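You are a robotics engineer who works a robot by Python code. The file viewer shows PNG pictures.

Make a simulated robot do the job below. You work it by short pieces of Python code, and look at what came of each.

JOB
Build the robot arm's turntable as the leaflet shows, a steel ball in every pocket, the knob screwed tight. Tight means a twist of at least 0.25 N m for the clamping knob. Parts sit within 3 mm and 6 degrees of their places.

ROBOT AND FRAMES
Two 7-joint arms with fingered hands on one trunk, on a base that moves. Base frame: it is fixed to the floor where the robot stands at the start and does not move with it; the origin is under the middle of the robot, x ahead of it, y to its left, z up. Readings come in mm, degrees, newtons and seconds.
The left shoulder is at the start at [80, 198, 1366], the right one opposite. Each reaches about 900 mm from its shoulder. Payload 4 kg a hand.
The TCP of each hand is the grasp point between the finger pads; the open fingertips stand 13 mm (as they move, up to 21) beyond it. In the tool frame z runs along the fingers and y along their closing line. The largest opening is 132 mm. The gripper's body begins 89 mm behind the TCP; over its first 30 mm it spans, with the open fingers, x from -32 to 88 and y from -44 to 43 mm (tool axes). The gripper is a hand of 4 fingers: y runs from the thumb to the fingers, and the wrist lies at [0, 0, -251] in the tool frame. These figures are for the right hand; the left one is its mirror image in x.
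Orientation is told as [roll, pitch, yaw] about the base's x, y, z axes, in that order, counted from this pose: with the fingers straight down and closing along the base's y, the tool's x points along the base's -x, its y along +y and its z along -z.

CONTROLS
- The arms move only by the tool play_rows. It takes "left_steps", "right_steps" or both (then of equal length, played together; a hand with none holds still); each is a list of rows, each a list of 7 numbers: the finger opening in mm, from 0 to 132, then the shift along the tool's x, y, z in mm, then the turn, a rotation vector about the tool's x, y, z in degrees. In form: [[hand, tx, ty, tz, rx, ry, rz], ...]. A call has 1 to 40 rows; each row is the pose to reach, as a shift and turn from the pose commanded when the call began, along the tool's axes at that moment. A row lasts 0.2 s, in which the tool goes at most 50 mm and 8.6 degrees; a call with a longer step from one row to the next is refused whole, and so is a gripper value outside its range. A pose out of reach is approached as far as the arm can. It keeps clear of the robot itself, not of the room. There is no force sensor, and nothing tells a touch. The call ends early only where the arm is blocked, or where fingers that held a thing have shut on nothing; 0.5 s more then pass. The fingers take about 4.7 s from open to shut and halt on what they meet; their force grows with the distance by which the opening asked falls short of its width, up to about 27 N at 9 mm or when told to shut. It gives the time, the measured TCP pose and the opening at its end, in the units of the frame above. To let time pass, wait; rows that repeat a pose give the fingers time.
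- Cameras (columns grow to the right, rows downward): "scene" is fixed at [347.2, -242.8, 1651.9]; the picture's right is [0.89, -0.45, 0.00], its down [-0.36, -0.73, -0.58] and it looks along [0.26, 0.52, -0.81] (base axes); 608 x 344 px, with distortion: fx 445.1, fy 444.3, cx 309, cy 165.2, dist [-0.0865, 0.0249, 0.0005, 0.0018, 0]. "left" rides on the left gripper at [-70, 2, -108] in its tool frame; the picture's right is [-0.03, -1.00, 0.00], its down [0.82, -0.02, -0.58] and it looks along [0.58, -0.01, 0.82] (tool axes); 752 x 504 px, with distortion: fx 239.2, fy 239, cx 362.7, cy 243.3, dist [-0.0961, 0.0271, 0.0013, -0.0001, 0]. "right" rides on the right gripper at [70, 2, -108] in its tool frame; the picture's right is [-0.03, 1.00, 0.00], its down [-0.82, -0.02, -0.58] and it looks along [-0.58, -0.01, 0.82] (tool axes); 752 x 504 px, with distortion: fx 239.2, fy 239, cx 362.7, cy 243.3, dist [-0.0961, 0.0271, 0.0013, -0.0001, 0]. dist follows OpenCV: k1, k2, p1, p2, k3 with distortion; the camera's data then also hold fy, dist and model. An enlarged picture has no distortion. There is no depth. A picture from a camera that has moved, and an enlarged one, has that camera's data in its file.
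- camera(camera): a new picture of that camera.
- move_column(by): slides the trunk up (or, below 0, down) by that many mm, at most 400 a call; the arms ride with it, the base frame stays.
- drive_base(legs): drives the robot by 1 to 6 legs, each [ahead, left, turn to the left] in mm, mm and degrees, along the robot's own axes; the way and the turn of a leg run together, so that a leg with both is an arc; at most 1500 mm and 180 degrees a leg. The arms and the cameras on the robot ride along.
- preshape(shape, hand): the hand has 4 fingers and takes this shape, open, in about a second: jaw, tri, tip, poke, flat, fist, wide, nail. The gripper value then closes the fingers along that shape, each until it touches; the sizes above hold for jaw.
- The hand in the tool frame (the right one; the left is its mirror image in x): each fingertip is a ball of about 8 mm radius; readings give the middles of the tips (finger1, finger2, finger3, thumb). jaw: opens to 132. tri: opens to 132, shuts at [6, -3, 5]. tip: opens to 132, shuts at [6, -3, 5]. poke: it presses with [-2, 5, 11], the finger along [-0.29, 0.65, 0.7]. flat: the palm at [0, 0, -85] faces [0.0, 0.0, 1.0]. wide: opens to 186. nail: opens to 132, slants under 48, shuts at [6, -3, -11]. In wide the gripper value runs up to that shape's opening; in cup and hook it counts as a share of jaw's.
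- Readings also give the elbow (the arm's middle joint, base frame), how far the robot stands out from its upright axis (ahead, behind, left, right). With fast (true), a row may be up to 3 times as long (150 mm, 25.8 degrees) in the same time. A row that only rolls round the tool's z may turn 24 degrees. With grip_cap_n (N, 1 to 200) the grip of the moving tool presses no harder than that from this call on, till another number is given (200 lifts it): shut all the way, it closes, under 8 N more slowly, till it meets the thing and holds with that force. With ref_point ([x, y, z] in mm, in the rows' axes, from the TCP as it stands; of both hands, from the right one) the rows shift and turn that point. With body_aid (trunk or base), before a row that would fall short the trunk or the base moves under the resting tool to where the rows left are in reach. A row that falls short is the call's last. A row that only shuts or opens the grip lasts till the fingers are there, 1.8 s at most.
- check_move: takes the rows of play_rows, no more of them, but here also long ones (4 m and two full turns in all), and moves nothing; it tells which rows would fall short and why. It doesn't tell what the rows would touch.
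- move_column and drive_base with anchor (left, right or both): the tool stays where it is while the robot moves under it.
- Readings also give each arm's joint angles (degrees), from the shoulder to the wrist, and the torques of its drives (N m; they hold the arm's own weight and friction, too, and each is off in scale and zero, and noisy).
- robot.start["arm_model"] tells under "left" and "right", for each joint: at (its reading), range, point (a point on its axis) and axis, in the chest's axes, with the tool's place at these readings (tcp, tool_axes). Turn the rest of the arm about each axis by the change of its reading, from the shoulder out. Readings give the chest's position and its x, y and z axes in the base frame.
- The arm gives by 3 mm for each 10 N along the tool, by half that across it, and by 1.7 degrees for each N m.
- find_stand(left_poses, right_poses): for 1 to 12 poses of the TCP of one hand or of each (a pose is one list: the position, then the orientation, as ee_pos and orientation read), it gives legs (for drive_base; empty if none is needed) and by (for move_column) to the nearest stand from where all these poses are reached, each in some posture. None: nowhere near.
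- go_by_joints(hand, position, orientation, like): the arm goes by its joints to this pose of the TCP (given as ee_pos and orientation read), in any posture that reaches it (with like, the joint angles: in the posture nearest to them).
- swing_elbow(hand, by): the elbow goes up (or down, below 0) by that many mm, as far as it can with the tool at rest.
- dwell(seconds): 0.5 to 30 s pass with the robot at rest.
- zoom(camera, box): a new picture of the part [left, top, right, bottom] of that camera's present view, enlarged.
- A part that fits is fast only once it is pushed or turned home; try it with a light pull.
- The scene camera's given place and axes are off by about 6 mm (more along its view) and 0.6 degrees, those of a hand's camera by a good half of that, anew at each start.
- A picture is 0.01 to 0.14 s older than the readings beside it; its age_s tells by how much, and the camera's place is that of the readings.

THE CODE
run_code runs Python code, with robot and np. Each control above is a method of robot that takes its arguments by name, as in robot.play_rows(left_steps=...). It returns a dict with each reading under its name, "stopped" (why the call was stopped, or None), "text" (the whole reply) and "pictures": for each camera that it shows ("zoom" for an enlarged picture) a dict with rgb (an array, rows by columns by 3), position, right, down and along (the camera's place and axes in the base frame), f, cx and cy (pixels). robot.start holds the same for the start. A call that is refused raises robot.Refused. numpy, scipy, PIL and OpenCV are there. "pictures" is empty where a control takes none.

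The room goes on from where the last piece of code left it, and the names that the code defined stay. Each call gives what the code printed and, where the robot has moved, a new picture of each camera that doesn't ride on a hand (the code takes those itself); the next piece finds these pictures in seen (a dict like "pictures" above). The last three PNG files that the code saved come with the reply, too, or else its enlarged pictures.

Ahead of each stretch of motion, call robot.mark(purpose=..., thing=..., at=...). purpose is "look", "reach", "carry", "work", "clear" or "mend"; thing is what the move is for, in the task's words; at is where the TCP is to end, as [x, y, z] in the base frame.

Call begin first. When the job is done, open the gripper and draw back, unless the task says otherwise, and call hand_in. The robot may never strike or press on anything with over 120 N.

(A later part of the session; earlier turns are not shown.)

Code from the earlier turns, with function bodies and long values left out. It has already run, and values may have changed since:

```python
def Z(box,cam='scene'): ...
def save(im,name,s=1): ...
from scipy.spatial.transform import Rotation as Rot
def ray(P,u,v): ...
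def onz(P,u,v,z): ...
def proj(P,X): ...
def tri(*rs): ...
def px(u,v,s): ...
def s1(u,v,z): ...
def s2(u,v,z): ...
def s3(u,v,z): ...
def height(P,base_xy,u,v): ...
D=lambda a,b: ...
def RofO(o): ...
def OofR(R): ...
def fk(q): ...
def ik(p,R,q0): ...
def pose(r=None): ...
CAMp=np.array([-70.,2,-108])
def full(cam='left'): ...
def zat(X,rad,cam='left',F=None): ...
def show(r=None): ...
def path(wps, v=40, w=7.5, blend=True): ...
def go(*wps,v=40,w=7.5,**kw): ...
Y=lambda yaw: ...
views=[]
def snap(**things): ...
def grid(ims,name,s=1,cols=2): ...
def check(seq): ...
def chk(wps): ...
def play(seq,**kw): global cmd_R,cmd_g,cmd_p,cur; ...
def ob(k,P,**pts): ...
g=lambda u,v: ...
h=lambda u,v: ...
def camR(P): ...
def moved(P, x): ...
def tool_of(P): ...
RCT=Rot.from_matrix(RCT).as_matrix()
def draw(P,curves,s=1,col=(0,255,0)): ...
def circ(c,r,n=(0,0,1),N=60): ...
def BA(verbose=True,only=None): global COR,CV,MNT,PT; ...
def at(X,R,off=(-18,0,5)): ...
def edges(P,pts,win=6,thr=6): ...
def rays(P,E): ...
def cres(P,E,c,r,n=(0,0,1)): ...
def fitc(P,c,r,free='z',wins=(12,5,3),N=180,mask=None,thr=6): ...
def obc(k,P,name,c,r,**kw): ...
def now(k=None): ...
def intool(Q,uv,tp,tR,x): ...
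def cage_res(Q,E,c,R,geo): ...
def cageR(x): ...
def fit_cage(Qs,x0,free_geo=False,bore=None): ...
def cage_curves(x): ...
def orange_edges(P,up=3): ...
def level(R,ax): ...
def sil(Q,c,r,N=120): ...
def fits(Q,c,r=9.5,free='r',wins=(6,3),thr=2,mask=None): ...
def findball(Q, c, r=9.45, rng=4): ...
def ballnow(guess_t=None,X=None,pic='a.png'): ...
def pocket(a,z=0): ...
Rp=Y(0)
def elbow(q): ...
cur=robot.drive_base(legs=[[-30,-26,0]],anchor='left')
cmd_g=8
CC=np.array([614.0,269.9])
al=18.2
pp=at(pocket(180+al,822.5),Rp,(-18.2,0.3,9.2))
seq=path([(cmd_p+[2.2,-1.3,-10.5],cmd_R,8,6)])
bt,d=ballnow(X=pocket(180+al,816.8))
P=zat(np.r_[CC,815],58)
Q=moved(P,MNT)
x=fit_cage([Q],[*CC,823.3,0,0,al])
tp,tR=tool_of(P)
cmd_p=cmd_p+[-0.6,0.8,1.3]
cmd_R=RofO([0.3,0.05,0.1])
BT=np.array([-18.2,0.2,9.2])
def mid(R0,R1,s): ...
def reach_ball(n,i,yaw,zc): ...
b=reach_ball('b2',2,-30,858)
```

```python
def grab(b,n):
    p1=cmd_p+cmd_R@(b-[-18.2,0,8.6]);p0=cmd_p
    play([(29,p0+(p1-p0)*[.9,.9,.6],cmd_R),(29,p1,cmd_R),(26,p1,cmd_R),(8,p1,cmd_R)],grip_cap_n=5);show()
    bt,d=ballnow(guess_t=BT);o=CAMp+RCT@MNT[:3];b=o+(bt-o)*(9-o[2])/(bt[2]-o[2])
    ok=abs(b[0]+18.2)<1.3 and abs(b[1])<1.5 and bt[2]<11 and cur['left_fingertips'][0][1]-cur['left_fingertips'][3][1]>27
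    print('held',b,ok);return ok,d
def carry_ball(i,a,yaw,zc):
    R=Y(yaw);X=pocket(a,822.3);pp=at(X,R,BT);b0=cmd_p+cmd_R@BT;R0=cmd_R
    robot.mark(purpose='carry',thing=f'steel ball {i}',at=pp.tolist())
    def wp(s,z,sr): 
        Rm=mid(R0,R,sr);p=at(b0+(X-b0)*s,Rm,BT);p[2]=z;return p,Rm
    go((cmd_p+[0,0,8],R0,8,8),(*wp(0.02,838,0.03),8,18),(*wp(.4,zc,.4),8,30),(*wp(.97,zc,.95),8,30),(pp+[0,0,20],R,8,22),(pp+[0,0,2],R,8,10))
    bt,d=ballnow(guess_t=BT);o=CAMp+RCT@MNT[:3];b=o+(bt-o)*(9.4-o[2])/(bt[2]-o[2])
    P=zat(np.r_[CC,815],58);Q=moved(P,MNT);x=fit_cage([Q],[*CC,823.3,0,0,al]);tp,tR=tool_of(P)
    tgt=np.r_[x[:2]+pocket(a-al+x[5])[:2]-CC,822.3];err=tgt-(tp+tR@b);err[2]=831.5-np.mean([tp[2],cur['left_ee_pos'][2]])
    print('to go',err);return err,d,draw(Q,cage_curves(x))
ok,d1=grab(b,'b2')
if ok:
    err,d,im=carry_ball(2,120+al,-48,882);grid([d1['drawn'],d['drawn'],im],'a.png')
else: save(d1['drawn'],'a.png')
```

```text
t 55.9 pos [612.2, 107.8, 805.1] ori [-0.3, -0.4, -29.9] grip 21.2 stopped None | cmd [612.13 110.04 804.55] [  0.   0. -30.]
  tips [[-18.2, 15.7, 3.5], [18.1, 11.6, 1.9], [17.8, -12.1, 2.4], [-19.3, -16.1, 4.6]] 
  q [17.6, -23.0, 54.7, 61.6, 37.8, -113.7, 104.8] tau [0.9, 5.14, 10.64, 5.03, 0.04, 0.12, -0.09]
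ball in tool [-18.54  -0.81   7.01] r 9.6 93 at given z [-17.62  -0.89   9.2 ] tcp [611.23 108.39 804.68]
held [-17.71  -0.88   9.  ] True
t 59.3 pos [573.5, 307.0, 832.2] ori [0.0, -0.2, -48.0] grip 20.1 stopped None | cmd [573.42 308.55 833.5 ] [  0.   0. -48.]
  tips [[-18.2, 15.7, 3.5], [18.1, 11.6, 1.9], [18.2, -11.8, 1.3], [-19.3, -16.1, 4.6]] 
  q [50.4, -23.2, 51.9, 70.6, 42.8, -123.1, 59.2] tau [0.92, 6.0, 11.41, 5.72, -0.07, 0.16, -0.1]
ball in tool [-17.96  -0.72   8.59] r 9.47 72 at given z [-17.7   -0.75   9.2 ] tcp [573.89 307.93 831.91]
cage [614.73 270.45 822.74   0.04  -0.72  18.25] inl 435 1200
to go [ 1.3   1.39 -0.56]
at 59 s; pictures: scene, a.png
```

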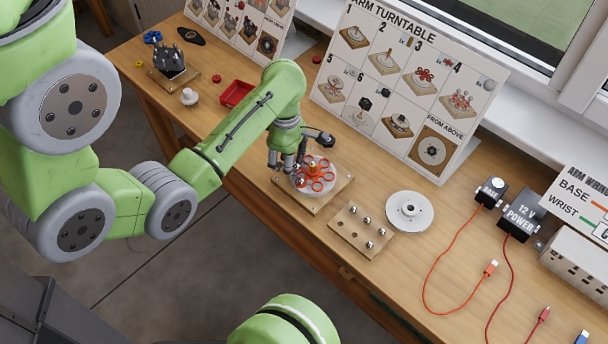

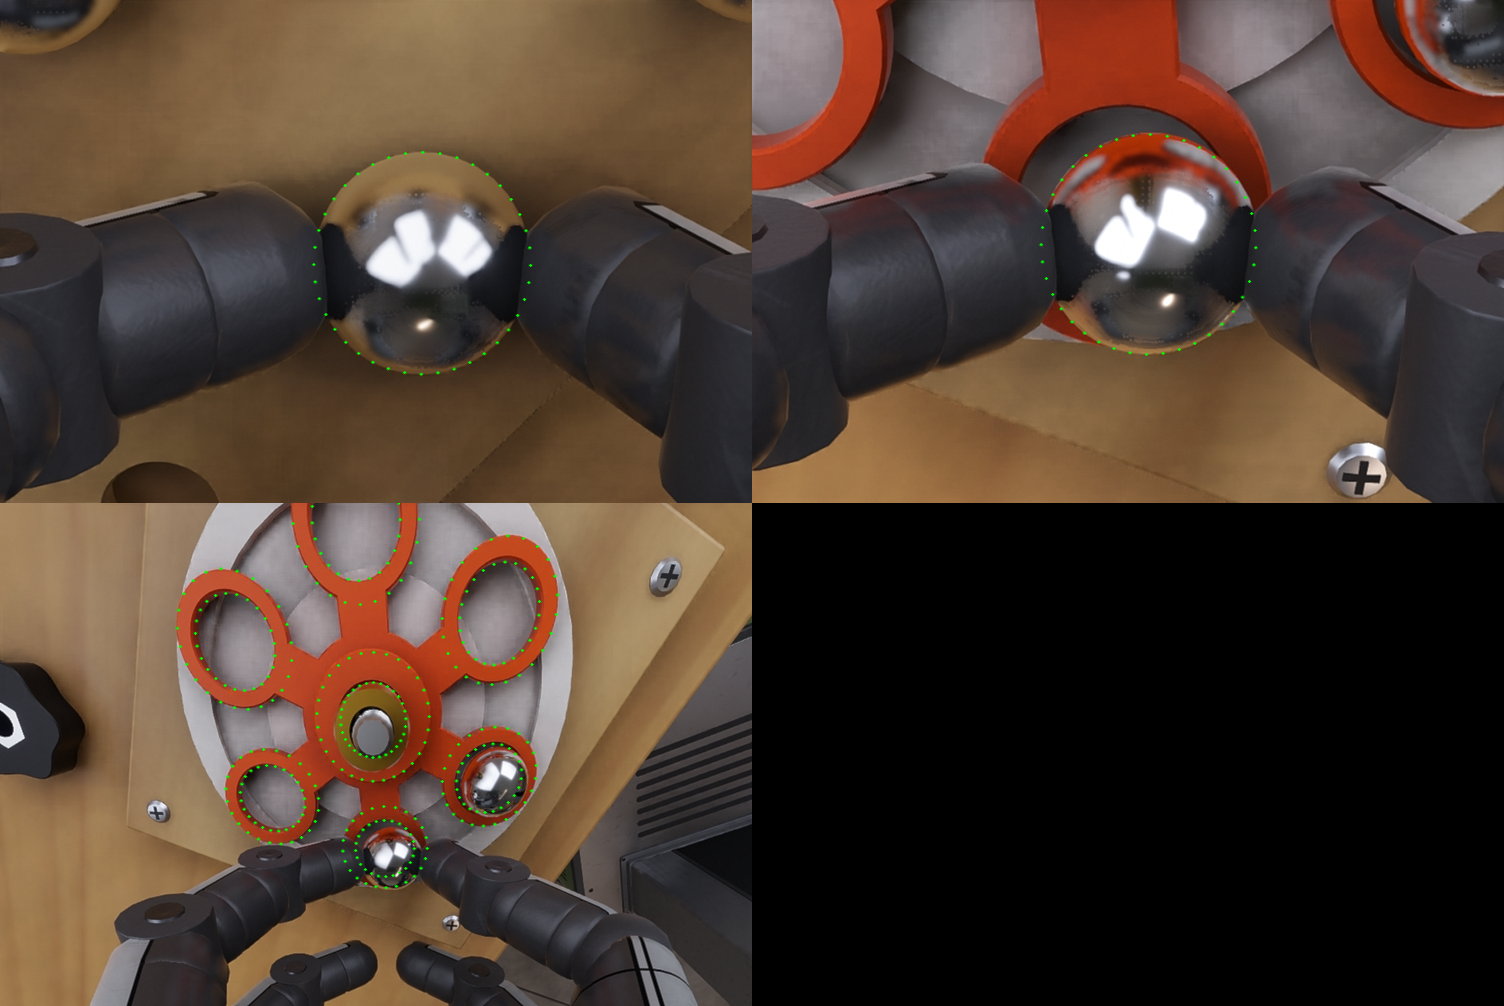

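```python
def release(err,a):
    p1=cmd_p+err
    play([(8,p1,cmd_R),(8,p1,cmd_R),(29,p1,cmd_R)] if np.linalg.norm(err)>1.2 else [(29,cmd_p,cmd_R)]);show()
    bt,d=ballnow(X=pocket(a,817));tp,tR=tool_of(d['ball']);X=tp+tR@bt
    P=zat(np.r_[CC,815],58);ok=np.linalg.norm(X-pocket(a,817.3))<3.5;print('ball at',X,ok);return ok,d['drawn'],P
ok,i1,i2=release(err,120+al);grid([i1,i2],'b.png')
if ok: b=reach_ball('b4',3,-110,884)
```

```text
t 61.0 pos [576.0, 307.4, 831.7] ori [0.1, -0.2, -48.0] grip 28.6 stopped None | cmd [574.72 309.95 832.94] [  0.   0. -48.]
  tips [[-17.7, 22.0, 4.9], [18.2, 21.8, 4.2], [18.1, -22.6, 5.0], [-18.4, -21.5, 5.1]] 
  q [50.4, -22.9, 51.8, 70.3, 42.8, -123.0, 59.2] tau [1.12, 6.21, 11.3, 5.44, 0.01, 0.04, -0.08]
ball in tool [-18.25  -1.07  14.94] r 9.45 110 at given z [-18.09  -1.08  15.35] tcp [574.   309.17 832.26]
ball at [585.48 294.84 817.41] True
Traceback (most recent call last):
  File "code55", line 7, in <module>
    if ok: b=reach_ball('b4',3,-110,884)
             ~~~~~~~~~~^^^^^^^^^^^^^^^^^
  File "code53", line 9, in reach_ball
    go((*wp(0,zc,0.03),29,20),(*wp(.5,zc,.5),29,36),(*wp(.97,pb[2]+32,.97),29,36),(pb+[0,0,18],R,29,16),(pb+[0,0,2],R,29,10))
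    ~~^^^^^^^^^^^^^^^^^^^^^^^^^^^^^^^^^^^^^^^^^^^^^^^^^^^^^^^^^^^^^^^^^^^^^^^^^^^^^^^^^^^^^^^^^^^^^^^^^^^^^^^^^^^^^^^^^^^^^^^
  File "code11", line 45, in go
    play(path(list(wps),v,w),**kw);show()
    ~~~~^^^^^^^^^^^^^^^^^^^^^^^^^^
  File "code17", line 8, in play
    cur=robot.play_rows(left_steps=rows,**kw)
Refused: row 11 steps farther than a row can; nothing moved
at 61 s; pictures: scene, b.png
```

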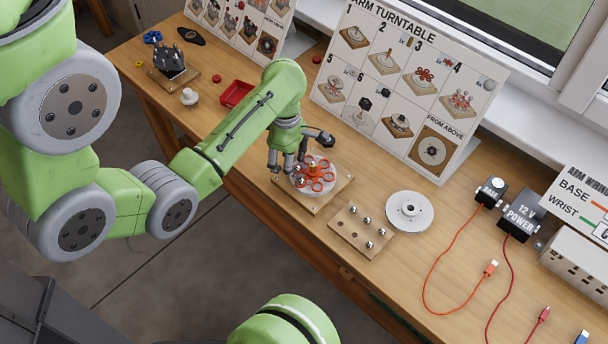

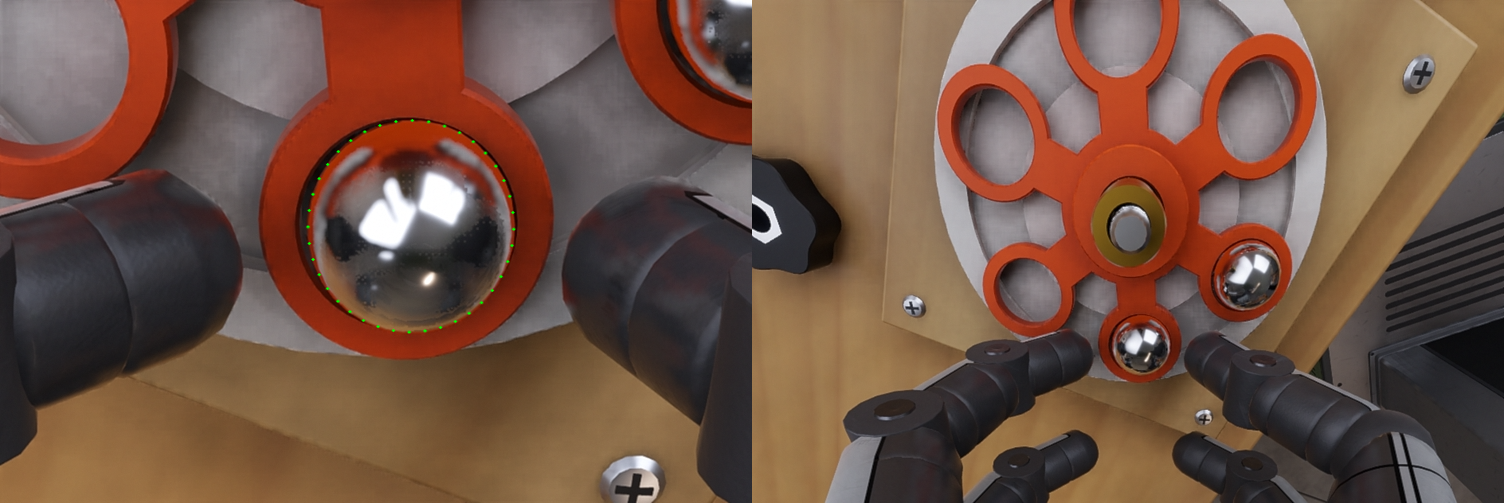

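```python
def path(wps,v=40,w=8.0,blend=True):
    P=[cmd_p]+[np.array(a[0],float) for a in wps];Rs=[cmd_R]+[a[1] for a in wps];G=[cmd_g]+[a[2] for a in wps]
    rv=[Rot.from_matrix(Rs[i+1]@Rs[i].T).as_rotvec(degrees=True) for i in range(len(wps))]
    dur=[max(np.linalg.norm(P[i+1]-P[i])/(wps[i][3] if len(wps[i])>3 else v),np.linalg.norm(rv[i])/w,abs(G[i+1]-G[i])/6,0.3) for i in range(len(wps))]
    tt=np.r_[0,np.cumsum(dur)];hw=0.9 if blend else 0.01
    n=int(np.ceil(tt[-1]+2*hw));seq=[]
    for k in range(1,n+1):
        t=-hw+(tt[-1]+2*hw)*k/n;ts=t+np.linspace(-hw,hw,21)
        p=np.array([np.interp(ts,tt,np.array(P)[:,j]).mean() for j in range(3)]);g=np.interp(ts,tt,G).mean()
        M=[]
        for s in np.interp(ts,tt,np.arange(len(P))):
            i=min(int(s),len(wps)-1);M.append(Rot.from_rotvec(rv[i]*(s-i),degrees=True).as_matrix()@Rs[i])
        seq.append((float(np.clip(g,0,132)),p,Rot.from_matrix(np.array(M)).mean().as_matrix()))
    return seq
def stud_gap(seq):
    best=1e9
    for g_,p,R in seq:
        for w in ([g_] if g_>20 else [0,16]):
            S=np.array([[sx*18,sy*y,z,r] for sx in(1,-1) for sy in(1,-1) for y,z,r in [(w/2+8,5,8),(w/2+12,11.5,5.5),(w/2+14,-5,9.5),(w/2+19,-15,12),(w/4+36,-30,12),(53,-46,14)]])
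            X=p+S[:,:3]@R.T;rho=np.linalg.norm(X[:,:2]-CC,axis=1)
            for r,zt in [(15,824),(8,846),(4,855.5)]: best=min(best,(np.hypot(np.maximum(rho-r,0),np.maximum(X[:,2]-zt,0))-S[:,3]).min())
    return best
GAP=3
def go(*wps,v=40,w=8.0,**kw):
    seq=path(list(wps),v,w);gap=stud_gap(seq);print('rows',len(seq),'gap',round(gap,1))
    if gap<GAP: raise RuntimeError('too near the stud')
    play(seq,**kw);show()
b=reach_ball('b4',3,-110,884)
```

```text
rows 15 gap 15.2
t 64.3 pos [657.5, 166.8, 807.9] ori [0.1, 0.0, -110.1] grip 29.3 stopped None | cmd [658.79 167.4  808.31] [   0.    0. -110.]
  tips [[-17.7, 23.0, 4.9], [18.2, 21.8, 4.2], [18.1, -22.6, 5.0], [-18.8, -22.5, 5.2]] 
  q [26.5, -8.4, 40.9, 63.0, 39.4, -117.2, 17.6] tau [1.13, 8.54, 11.63, 5.52, -0.09, 0.14, -0.1]
ball in tool [-16.14   1.78  10.38] r 9.39 109 at given z [-16.29   1.79  10.03] tcp [656.96 168.3  807.09]
ball [-16.     1.78  10.7 ]
at 64 s; pictures: scene, a.png
```

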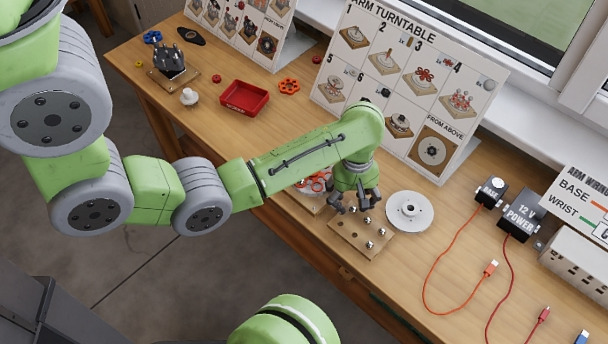

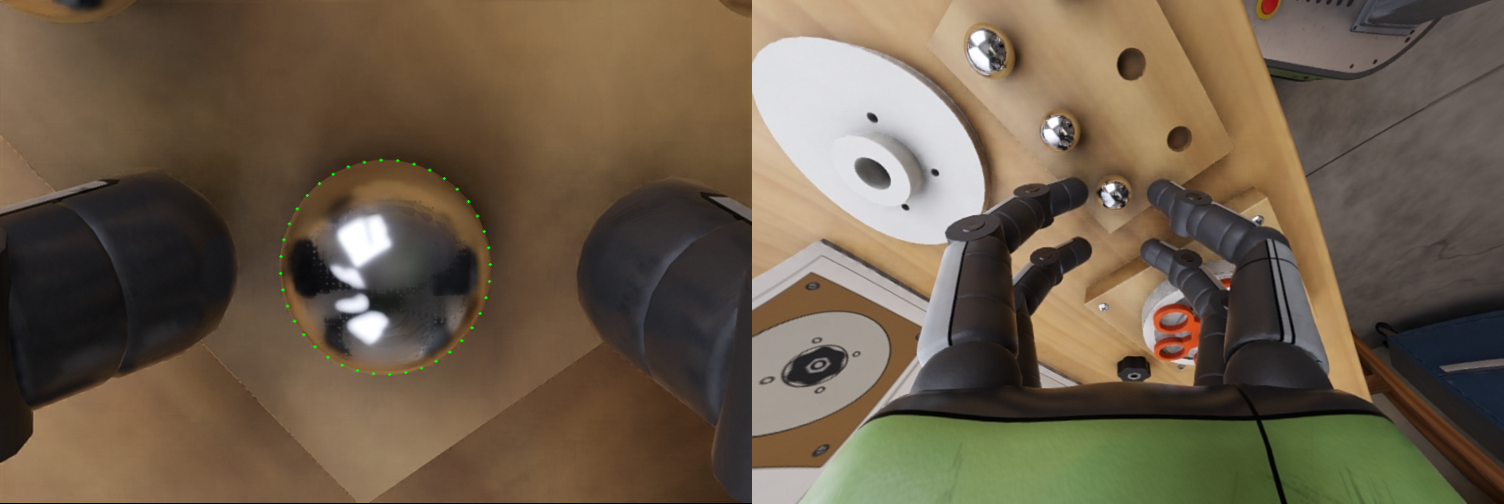

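```python
views[-1]['plate']=zat(PT['plate']-[0,0,6],35);kp=len(views)-1
def do_ball(b,n,i,a,yaw,zc):
    ok,d1=grab(b,n);ims=[d1['drawn']]
    if ok:
        err,d,im=carry_ball(i,a,yaw,zc);ims.append(d['drawn']);ok=np.linalg.norm(err)<5
        if ok:
            ok,i1,i2=release(err,a);ims+=[i1,i2]
        else: ims.append(im)
    grid(ims,'b.png');return ok
ok=do_ball(b,'b4',3,60+al,-110,884)
```

```text
t 66.1 pos [660.1, 167.1, 805.3] ori [0.1, -0.1, -110.1] grip 14.9 stopped None | cmd [661.22 168.86 806.21] [   0.    0. -110.]
  tips [[-17.6, 14.7, 4.8], [18.8, 7.5, 2.2], [18.1, -8.0, 2.0], [-19.3, -15.7, 5.3]] 
  q [26.6, -7.7, 40.5, 62.4, 39.2, -116.8, 17.2] tau [0.91, 9.12, 11.74, 5.52, 0.05, 0.32, -0.08]
ball in tool [-18.37  -0.08   8.32] r 9.49 89 at given z [-18.    -0.11   9.2 ] tcp [660.2  168.04 806.79]
held [-18.09  -0.1    9.  ] True
rows 13 gap 13.8
t 69.2 pos [628.1, 322.9, 832.7] ori [0.1, -0.1, -110.1] grip 14.3 stopped None | cmd [627.79 324.17 833.5 ] [   0.    0. -110.]
  tips [[-17.6, 14.7, 4.8], [18.8, 7.5, 2.2], [18.1, -8.0, 2.0], [-19.3, -15.7, 5.3]] 
  q [49.2, -6.2, 38.7, 67.5, 43.5, -124.1, -1.0] tau [1.22, 8.55, 11.5, 5.71, -0.11, 0.11, -0.13]
ball in tool [-18.12   0.13   9.08] r 9.43 84 at given z [-18.07   0.13   9.2 ] tcp [628.42 324.47 832.52]
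cage [615.06 270.75 823.09  -0.85  -0.15  17.74] inl 434 1260
to go [ 0.72  0.28 -1.11]
t 71.0 pos [628.6, 323.9, 832.4] ori [0.2, -0.1, -110.1] grip 29.3 stopped None | cmd [628.51 324.45 832.39] [   0.    0. -110.]
  tips [[-17.9, 21.8, 4.7], [18.1, 22.4, 4.4], [17.7, -22.2, 4.8], [-19.4, -23.8, 4.6]] 
  q [49.1, -6.1, 38.4, 67.4, 43.3, -123.8, -1.2] tau [1.13, 8.88, 11.58, 5.38, -0.03, 0.04, -0.08]
ball in tool [-16.86  -0.23  13.01] r 9.48 110 at given z [-16.55  -0.25  13.76] tcp [627.65 324.88 830.72]
ball at [621.65 309.08 817.75] True
at 71 s; pictures: scene, b.png
```

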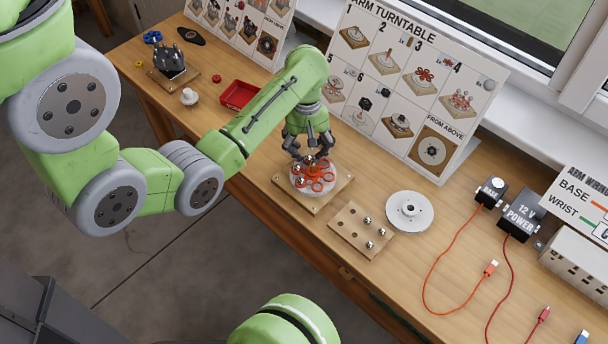

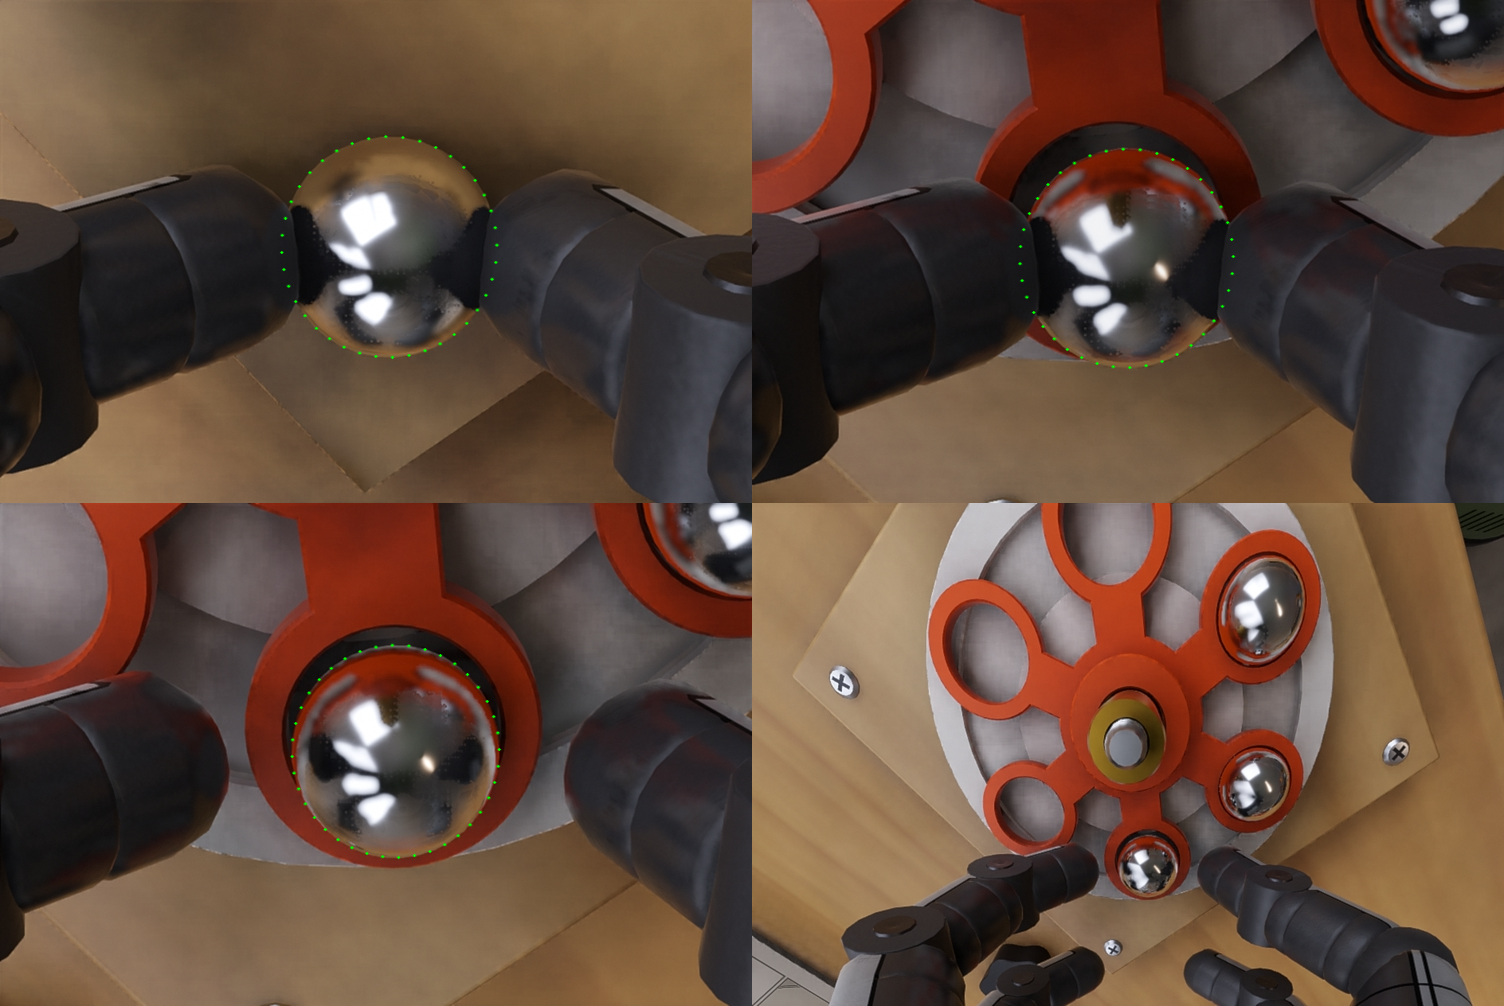

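```python
cmd_p=cmd_p+[-1.1,-1.2,-0.4];al=17.8
b=reach_ball('b5',4,-125,884)
if np.linalg.norm(b-[-18.2,0,11])<4: ok=do_ball(b,'b5',4,al,-170,870)
```

```text
rows 13 gap 11.6
t 74.1 pos [677.3, 127.6, 810.1] ori [0.1, 0.1, -125.0] grip 29.5 stopped None | cmd [676.74 127.77 808.33] [   0.    0. -125.]
  tips [[-17.9, 21.8, 4.7], [18.1, 22.4, 4.4], [17.7, -22.2, 4.8], [-19.4, -23.8, 4.6]] 
  q [21.2, -2.1, 35.3, 62.3, 39.3, -117.3, 8.1] tau [1.4, 9.88, 11.33, 5.13, -0.1, 0.11, -0.13]
ball in tool [-17.82   1.05  10.3 ] r 9.4 115 at given z [-17.95   1.05   9.99] tcp [678.2  129.67 807.12]
ball [-17.39   1.03  11.33]
t 75.8 pos [678.9, 127.4, 806.1] ori [0.1, 0.1, -125.0] grip 17.8 stopped None | cmd [678.05 127.84 805.59] [   0.    0. -125.]
  tips [[-18.5, 15.4, 2.9], [18.1, 8.7, 3.2], [18.0, -9.8, 2.9], [-19.4, -16.3, 3.6]] 
  q [21.2, -1.6, 34.8, 61.9, 39.0, -116.6, 7.7] tau [1.24, 9.38, 11.42, 5.13, -0.02, -0.08, -0.08]
ball in tool [-18.7   -0.47   9.21] r 9.42 83 at given z [-18.71  -0.47   9.2 ] tcp [677.98 128.9  805.55]
held [-18.79  -0.46   9.  ] True
rows 13 gap 15.3
t 79.4 pos [668.9, 286.7, 833.9] ori [0.2, 0.1, -170.0] grip 14.9 stopped None | cmd [667.97 284.84 833.5 ] [   0.    0. -170.]
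  tips [[-18.5, 15.4, 2.9], [18.4, 7.4, 2.1], [18.9, -7.9, 3.2], [-19.0, -14.7, 5.0]] 
  q [42.3, 1.2, 31.8, 67.4, 43.9, -124.7, -53.7] tau [0.88, 10.03, 11.99, 5.71, -0.09, 0.04, -0.07]
ball in tool [-19.07  -0.46   8.66] r 9.46 79 at given z [-18.85  -0.48   9.2 ] tcp [667.05 285.54 832.68]
cage [614.01 270.2  822.39  -0.77   0.27  18.05] inl 460 1329
to go [ 1.55 -0.81 -1.79]
t 81.3 pos [669.5, 283.6, 831.1] ori [0.2, 0.0, -170.0] grip 29.1 stopped None | cmd [669.53 284.04 831.71] [   0.    0. -170.]
  tips [[-17.9, 21.6, 5.3], [18.3, 21.1, 4.8], [18.6, -22.1, 5.3], [-19.5, -21.8, 4.9]] 
  q [42.1, 1.6, 31.4, 67.0, 43.6, -124.1, -53.8] tau [1.16, 10.18, 11.58, 5.4, -0.05, 0.02, -0.08]
ball in tool [-18.04  -1.38  13.34] r 9.48 103 at given z [-17.74  -1.41  14.08] tcp [668.87 284.4  831.12]
ball at [650.9  282.59 817.74] True
at 81 s; pictures: scene, a.png, b.png
```

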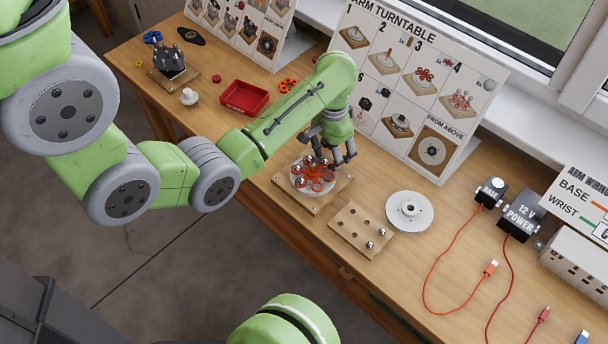

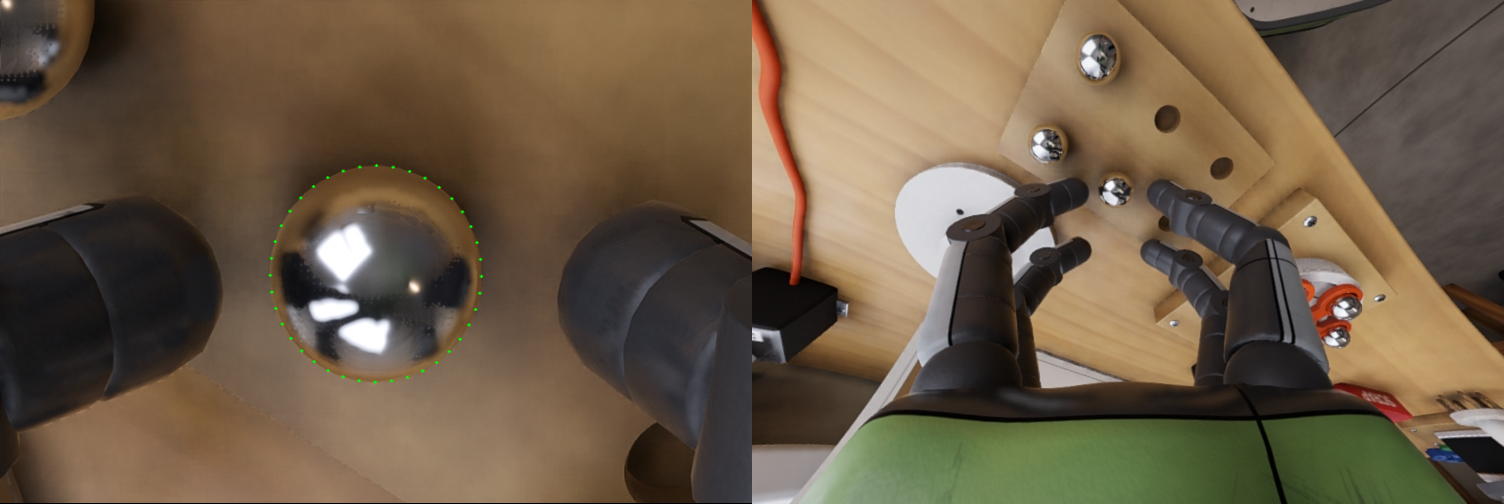

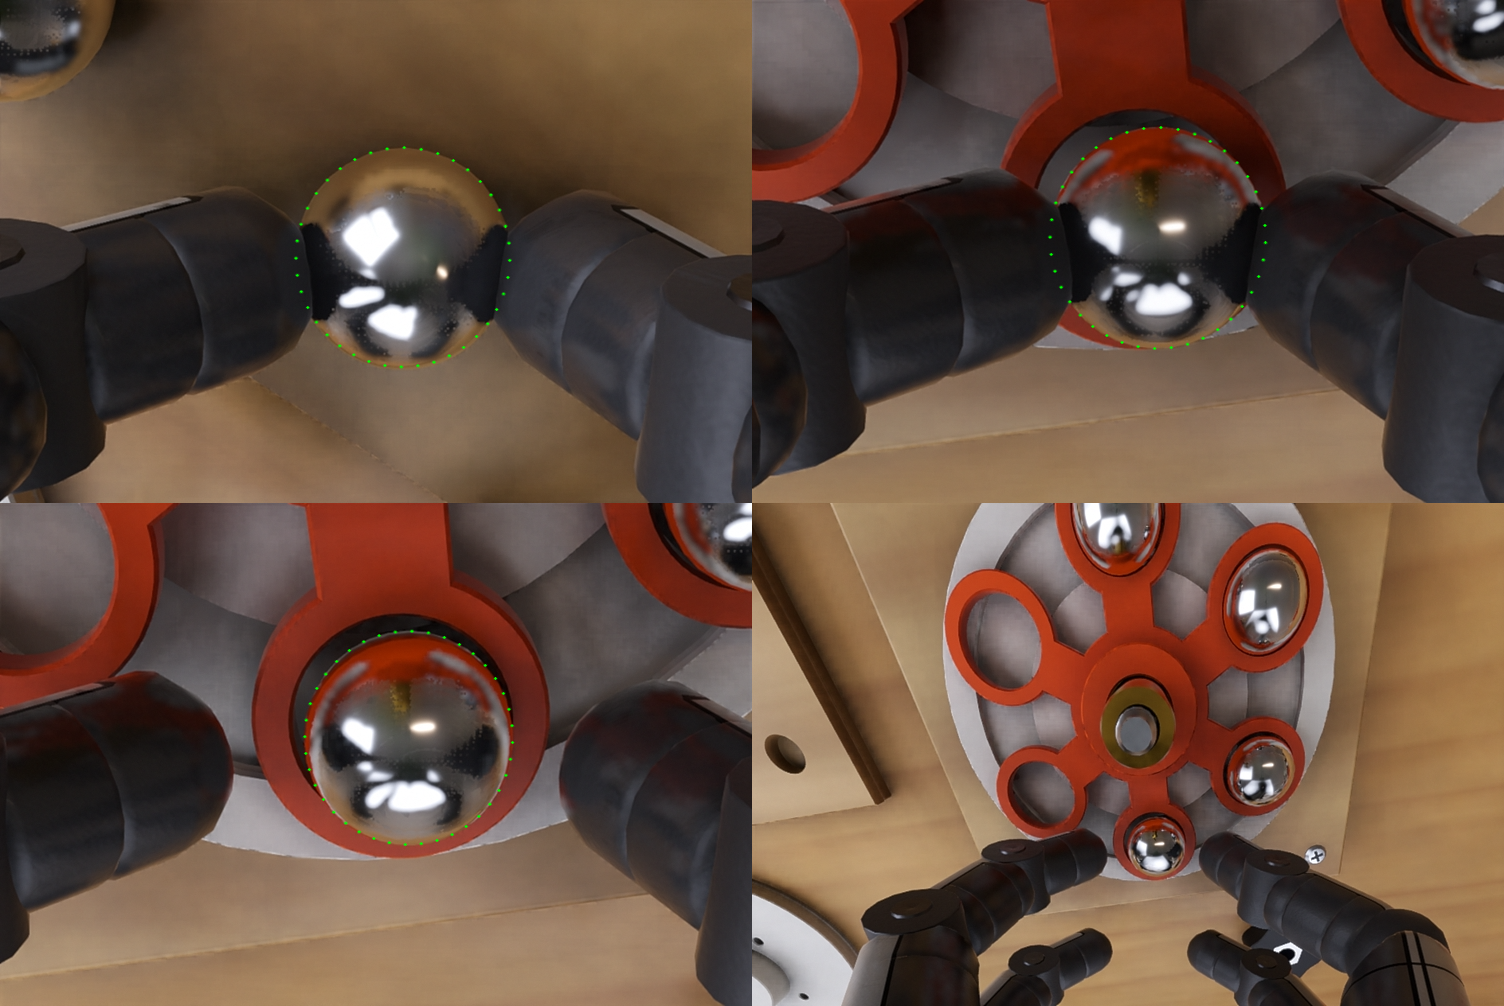

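```python
cmd_p=cmd_p+[-1.0,0.3,0.4];al=18.0
b=reach_ball('b6',5,-202,860)
if np.linalg.norm(b-[-18.2,0,11])<4: ok=do_ball(b,'b6',5,300+al,-229,858)
```

```text
rows 12 gap 20.4
t 84.2 pos [697.5, 67.2, 808.1] ori [-0.2, -0.1, 157.9] grip 29.6 stopped None | cmd [697.26  68.79 808.32] [  0.   0. 158.]
  tips [[-18.0, 22.7, 4.7], [18.3, 21.1, 4.8], [18.6, -22.1, 5.3], [-19.5, -21.8, 4.9]] 
  q [13.7, 7.7, 25.5, 62.4, 39.4, -117.4, -61.4] tau [0.76, 10.98, 11.79, 5.65, -0.15, 0.11, -0.04]
ball in tool [-17.89   0.43  10.7 ] r 9.46 107 at given z [-17.66   0.42  11.24] tcp [697.58  68.78 808.32]
ball [-17.66   0.42  11.25]
t 85.7 pos [698.0, 67.3, 804.8] ori [-0.2, 0.0, 158.0] grip 19.0 stopped None | cmd [697.61  68.2  805.67] [  0.   0. 158.]
  tips [[-17.8, 14.8, 4.0], [18.1, 10.4, 1.5], [17.9, -10.3, 3.5], [-19.0, -16.0, 4.0]] 
  q [13.6, 7.9, 25.1, 62.1, 39.0, -116.7, -61.8] tau [1.2, 11.16, 11.72, 5.29, -0.04, -0.08, -0.05]
ball in tool [-17.44  -0.45   9.64] r 9.38 75 at given z [-17.62  -0.44   9.2 ] tcp [697.23  68.43 805.08]
held [-17.7   -0.43   9.  ] True
rows 12 gap 15.4
t 88.5 pos [656.7, 230.7, 833.9] ori [0.1, 0.2, 130.9] grip 14.9 stopped None | cmd [654.26 230.94 833.5 ] [  0.   0. 131.]
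  tips [[-17.9, 15.2, 4.1], [17.6, 7.8, 2.3], [18.0, -6.4, 3.1], [-18.7, -15.1, 4.8]] 
  q [35.6, -2.2, 29.2, 75.7, 46.4, -128.7, -103.5] tau [0.69, 8.87, 11.34, 5.7, -0.14, 0.12, -0.11]
ball in tool [-18.07  -0.6    8.76] r 9.46 67 at given z [-17.89  -0.62   9.2 ] tcp [655.94 231.34 832.65]
cage [614.61 268.8  822.19   0.13   0.1   18.03] inl 421 1355
to go [-1.95 -1.7  -1.78]
t 90.3 pos [654.1, 228.3, 832.1] ori [0.0, 0.2, 130.9] grip 28.8 stopped None | cmd [652.31 229.23 831.72] [  0.   0. 131.]
  tips [[-18.1, 22.5, 5.3], [17.9, 22.1, 4.6], [18.1, -22.1, 4.9], [-19.1, -22.1, 5.5]] 
  q [35.3, -2.5, 29.1, 76.0, 46.2, -128.4, -103.5] tau [1.19, 9.02, 11.07, 5.41, -0.06, 0.02, -0.09]
ball in tool [-18.11  -0.61  13.66] r 9.49 108 at given z [-17.74  -0.64  14.58] tcp [654.56 229.18 831.61]
ball at [643.16 243.24 817.92] True
at 90 s; pictures: scene, a.png, b.png
```

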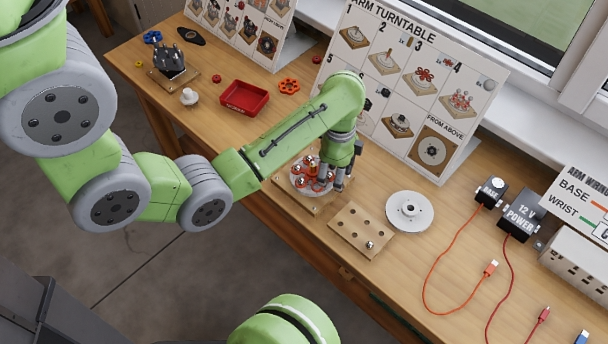

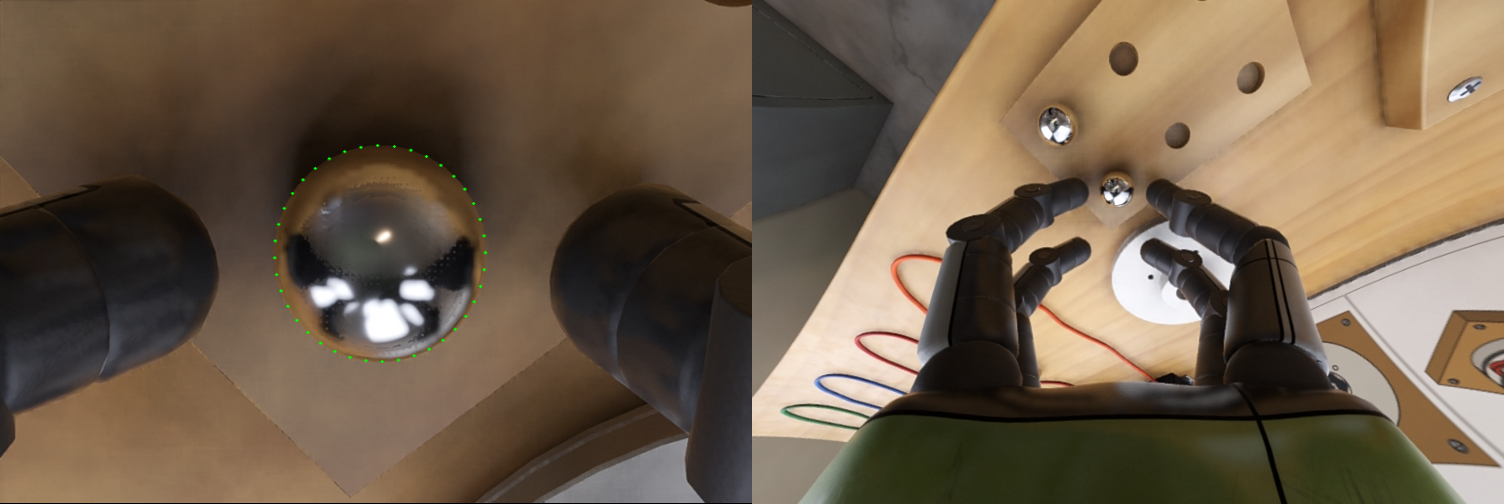

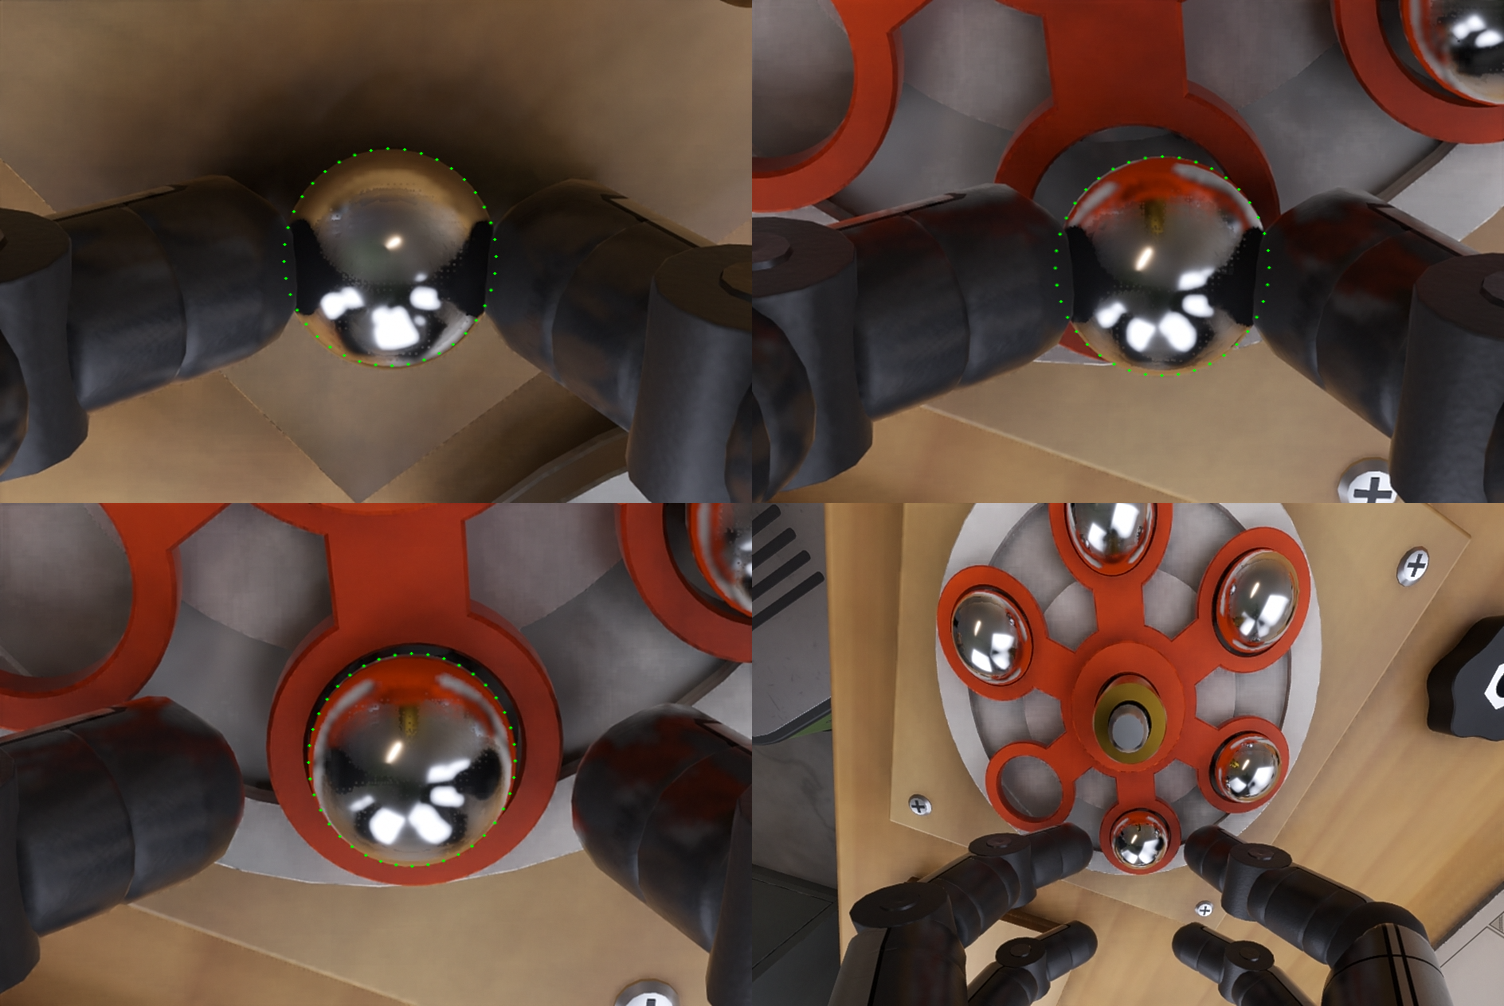

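```python
cmd_p=cmd_p+[1.0,0.8,0.3]
b=reach_ball('b3',6,-281,856)
if np.linalg.norm(b-[-18.2,0,11])<4: ok=do_ball(b,'b3',6,240+al,-281,858)
```

```text
rows 12 gap 20.5
t 93.9 pos [637.9, 41.1, 807.8] ori [-0.2, 0.0, 78.9] grip 29.1 stopped None | cmd [637.47  42.98 808.29] [ 0.  0. 79.]
  tips [[-18.1, 22.5, 5.3], [18.5, 23.6, 4.8], [18.1, -22.1, 4.9], [-19.1, -22.1, 5.5]] 
  q [8.3, -2.0, 24.4, 77.0, 42.7, -123.1, -131.8] tau [1.47, 8.33, 11.03, 5.69, -0.01, -0.08, -0.08]
ball in tool [-18.86  -0.3   10.12] r 9.45 116 at given z [-18.73  -0.31  10.44] tcp [638.78  42.59 807.54]
ball [-18.62  -0.32  10.71]
t 95.4 pos [637.6, 41.6, 806.3] ori [-0.2, 0.0, 78.9] grip 19.2 stopped None | cmd [637.86  43.33 806.18] [ 0.  0. 79.]
  tips [[-17.3, 15.4, 4.2], [17.9, 11.5, 2.9], [18.1, -9.7, 2.0], [-20.0, -15.1, 4.4]] 
  q [8.4, -1.8, 24.2, 76.8, 42.4, -122.6, -132.2] tau [1.09, 9.03, 10.88, 5.36, -0.06, 0.12, -0.07]
ball in tool [-17.77  -0.03   9.36] r 9.41 74 at given z [-17.84  -0.02   9.2 ] tcp [637.72  42.95 806.44]
held [-17.92  -0.02   9.  ] True
rows 12 gap 16.3
t 98.1 pos [604.4, 214.4, 834.1] ori [-0.2, 0.1, 78.9] grip 15.8 stopped None | cmd [602.84 214.92 833.5 ] [ 0.  0. 79.]
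  tips [[-17.9, 14.3, 4.7], [18.1, 9.6, 2.4], [18.2, -7.8, 2.3], [-19.2, -14.9, 5.8]] 
  q [34.6, -9.1, 23.5, 91.7, 50.0, -134.2, -151.1] tau [0.71, 6.7, 9.86, 5.57, -0.14, 0.1, -0.08]
ball in tool [-18.25   0.13   8.57] r 9.47 73 at given z [-17.99   0.11   9.2 ] tcp [603.8  215.33 832.37]
cage [616.33 267.67 824.21   1.64   2.96  18.25] inl 361 1444
to go [ 1.41 -2.33 -1.74]
t 99.7 pos [605.4, 212.2, 832.1] ori [-0.2, 0.0, 78.9] grip 28.6 stopped None | cmd [604.25 212.59 831.76] [ 0.  0. 79.]
  tips [[-17.8, 22.1, 4.8], [18.5, 20.8, 4.8], [17.8, -21.7, 5.1], [-19.1, -22.1, 5.1]] 
  q [34.1, -8.9, 23.1, 91.5, 49.5, -133.5, -151.0] tau [1.19, 6.82, 9.85, 5.41, -0.06, 0.04, -0.09]
ball in tool [-19.25   0.61  13.32] r 9.39 111 at given z [-19.42   0.62  12.89] tcp [604.18 212.59 829.89]
ball at [607.35 231.58 816.57] True
at 100 s; pictures: scene, a.png, b.png
```

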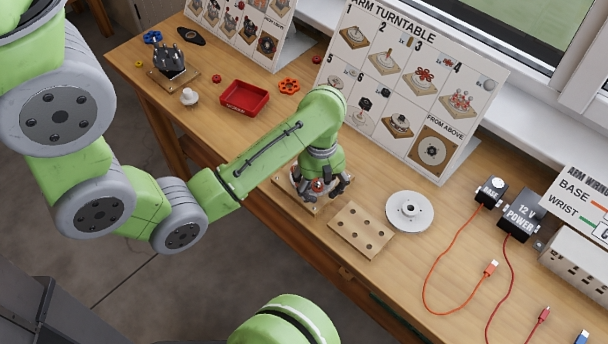

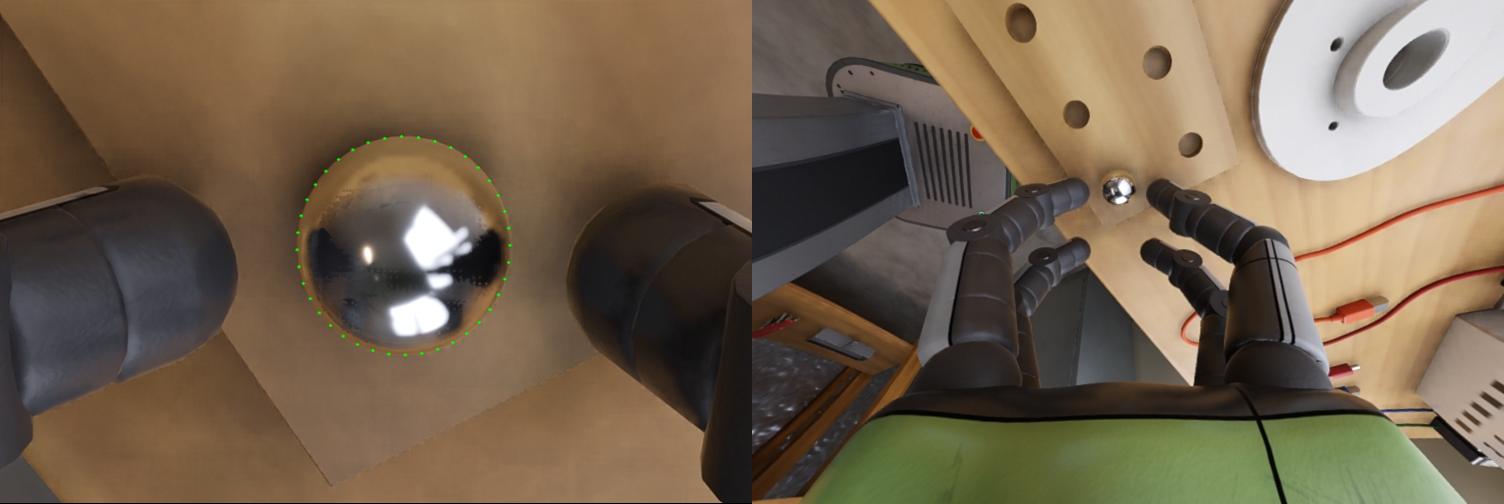

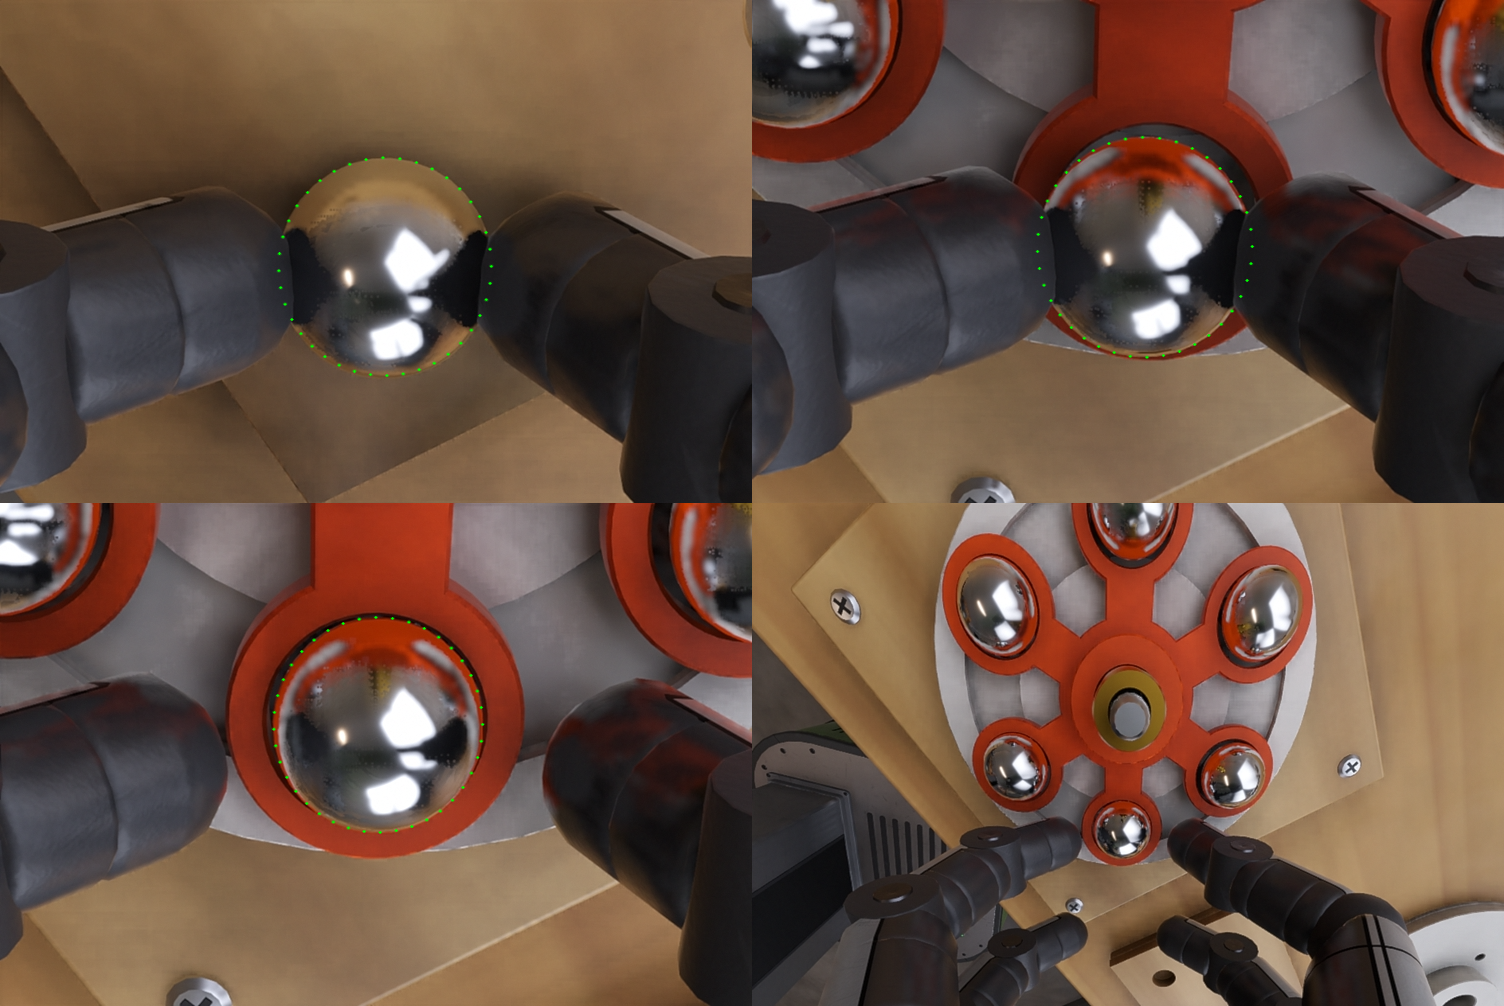

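```python
cmd_p=cmd_p+[0.8,0,0]
pl=PT['plate'];Rl=Y(-205)
robot.mark(purpose='reach',thing='top plate',at=[pl[0],pl[1],802])
go((cmd_p+[0,0,26],Y(-279),30,20),([700,150,858],Y(-242),36,36),(np.r_[pl[:2],832],Y(-207),36,30),(np.r_[pl[:2],817],Rl,36,12))
d=snap(hub=(pl,25),plate=(pl-[0,0,12],62));k=len(views)-1
S6=zat(np.r_[CC,825],30,'scene');save(S6['rgb'],'b.png',2)
grid([d['hub'],d['plate'],views[kp]['plate'],zat(pl,30,'scene')],'a.png')
```

```text
rows 14 gap 23.1
t 102.8 pos [766.9, 95.1, 818.7] ori [0.2, 0.1, 154.8] grip 35.1 stopped None | cmd [768.44  96.66 817.  ] [  0.   0. 155.]
  tips [[-17.3, 26.3, 5.0], [18.7, 25.7, 5.5], [17.5, -25.1, 5.2], [-19.1, -24.7, 4.0]] 
  q [18.3, 24.8, 17.2, 48.7, 36.0, -110.3, -73.1] tau [1.5, 13.99, 12.0, 5.6, -0.13, 0.07, -0.11]
at 103 s; pictures: scene, b.png, a.png
```

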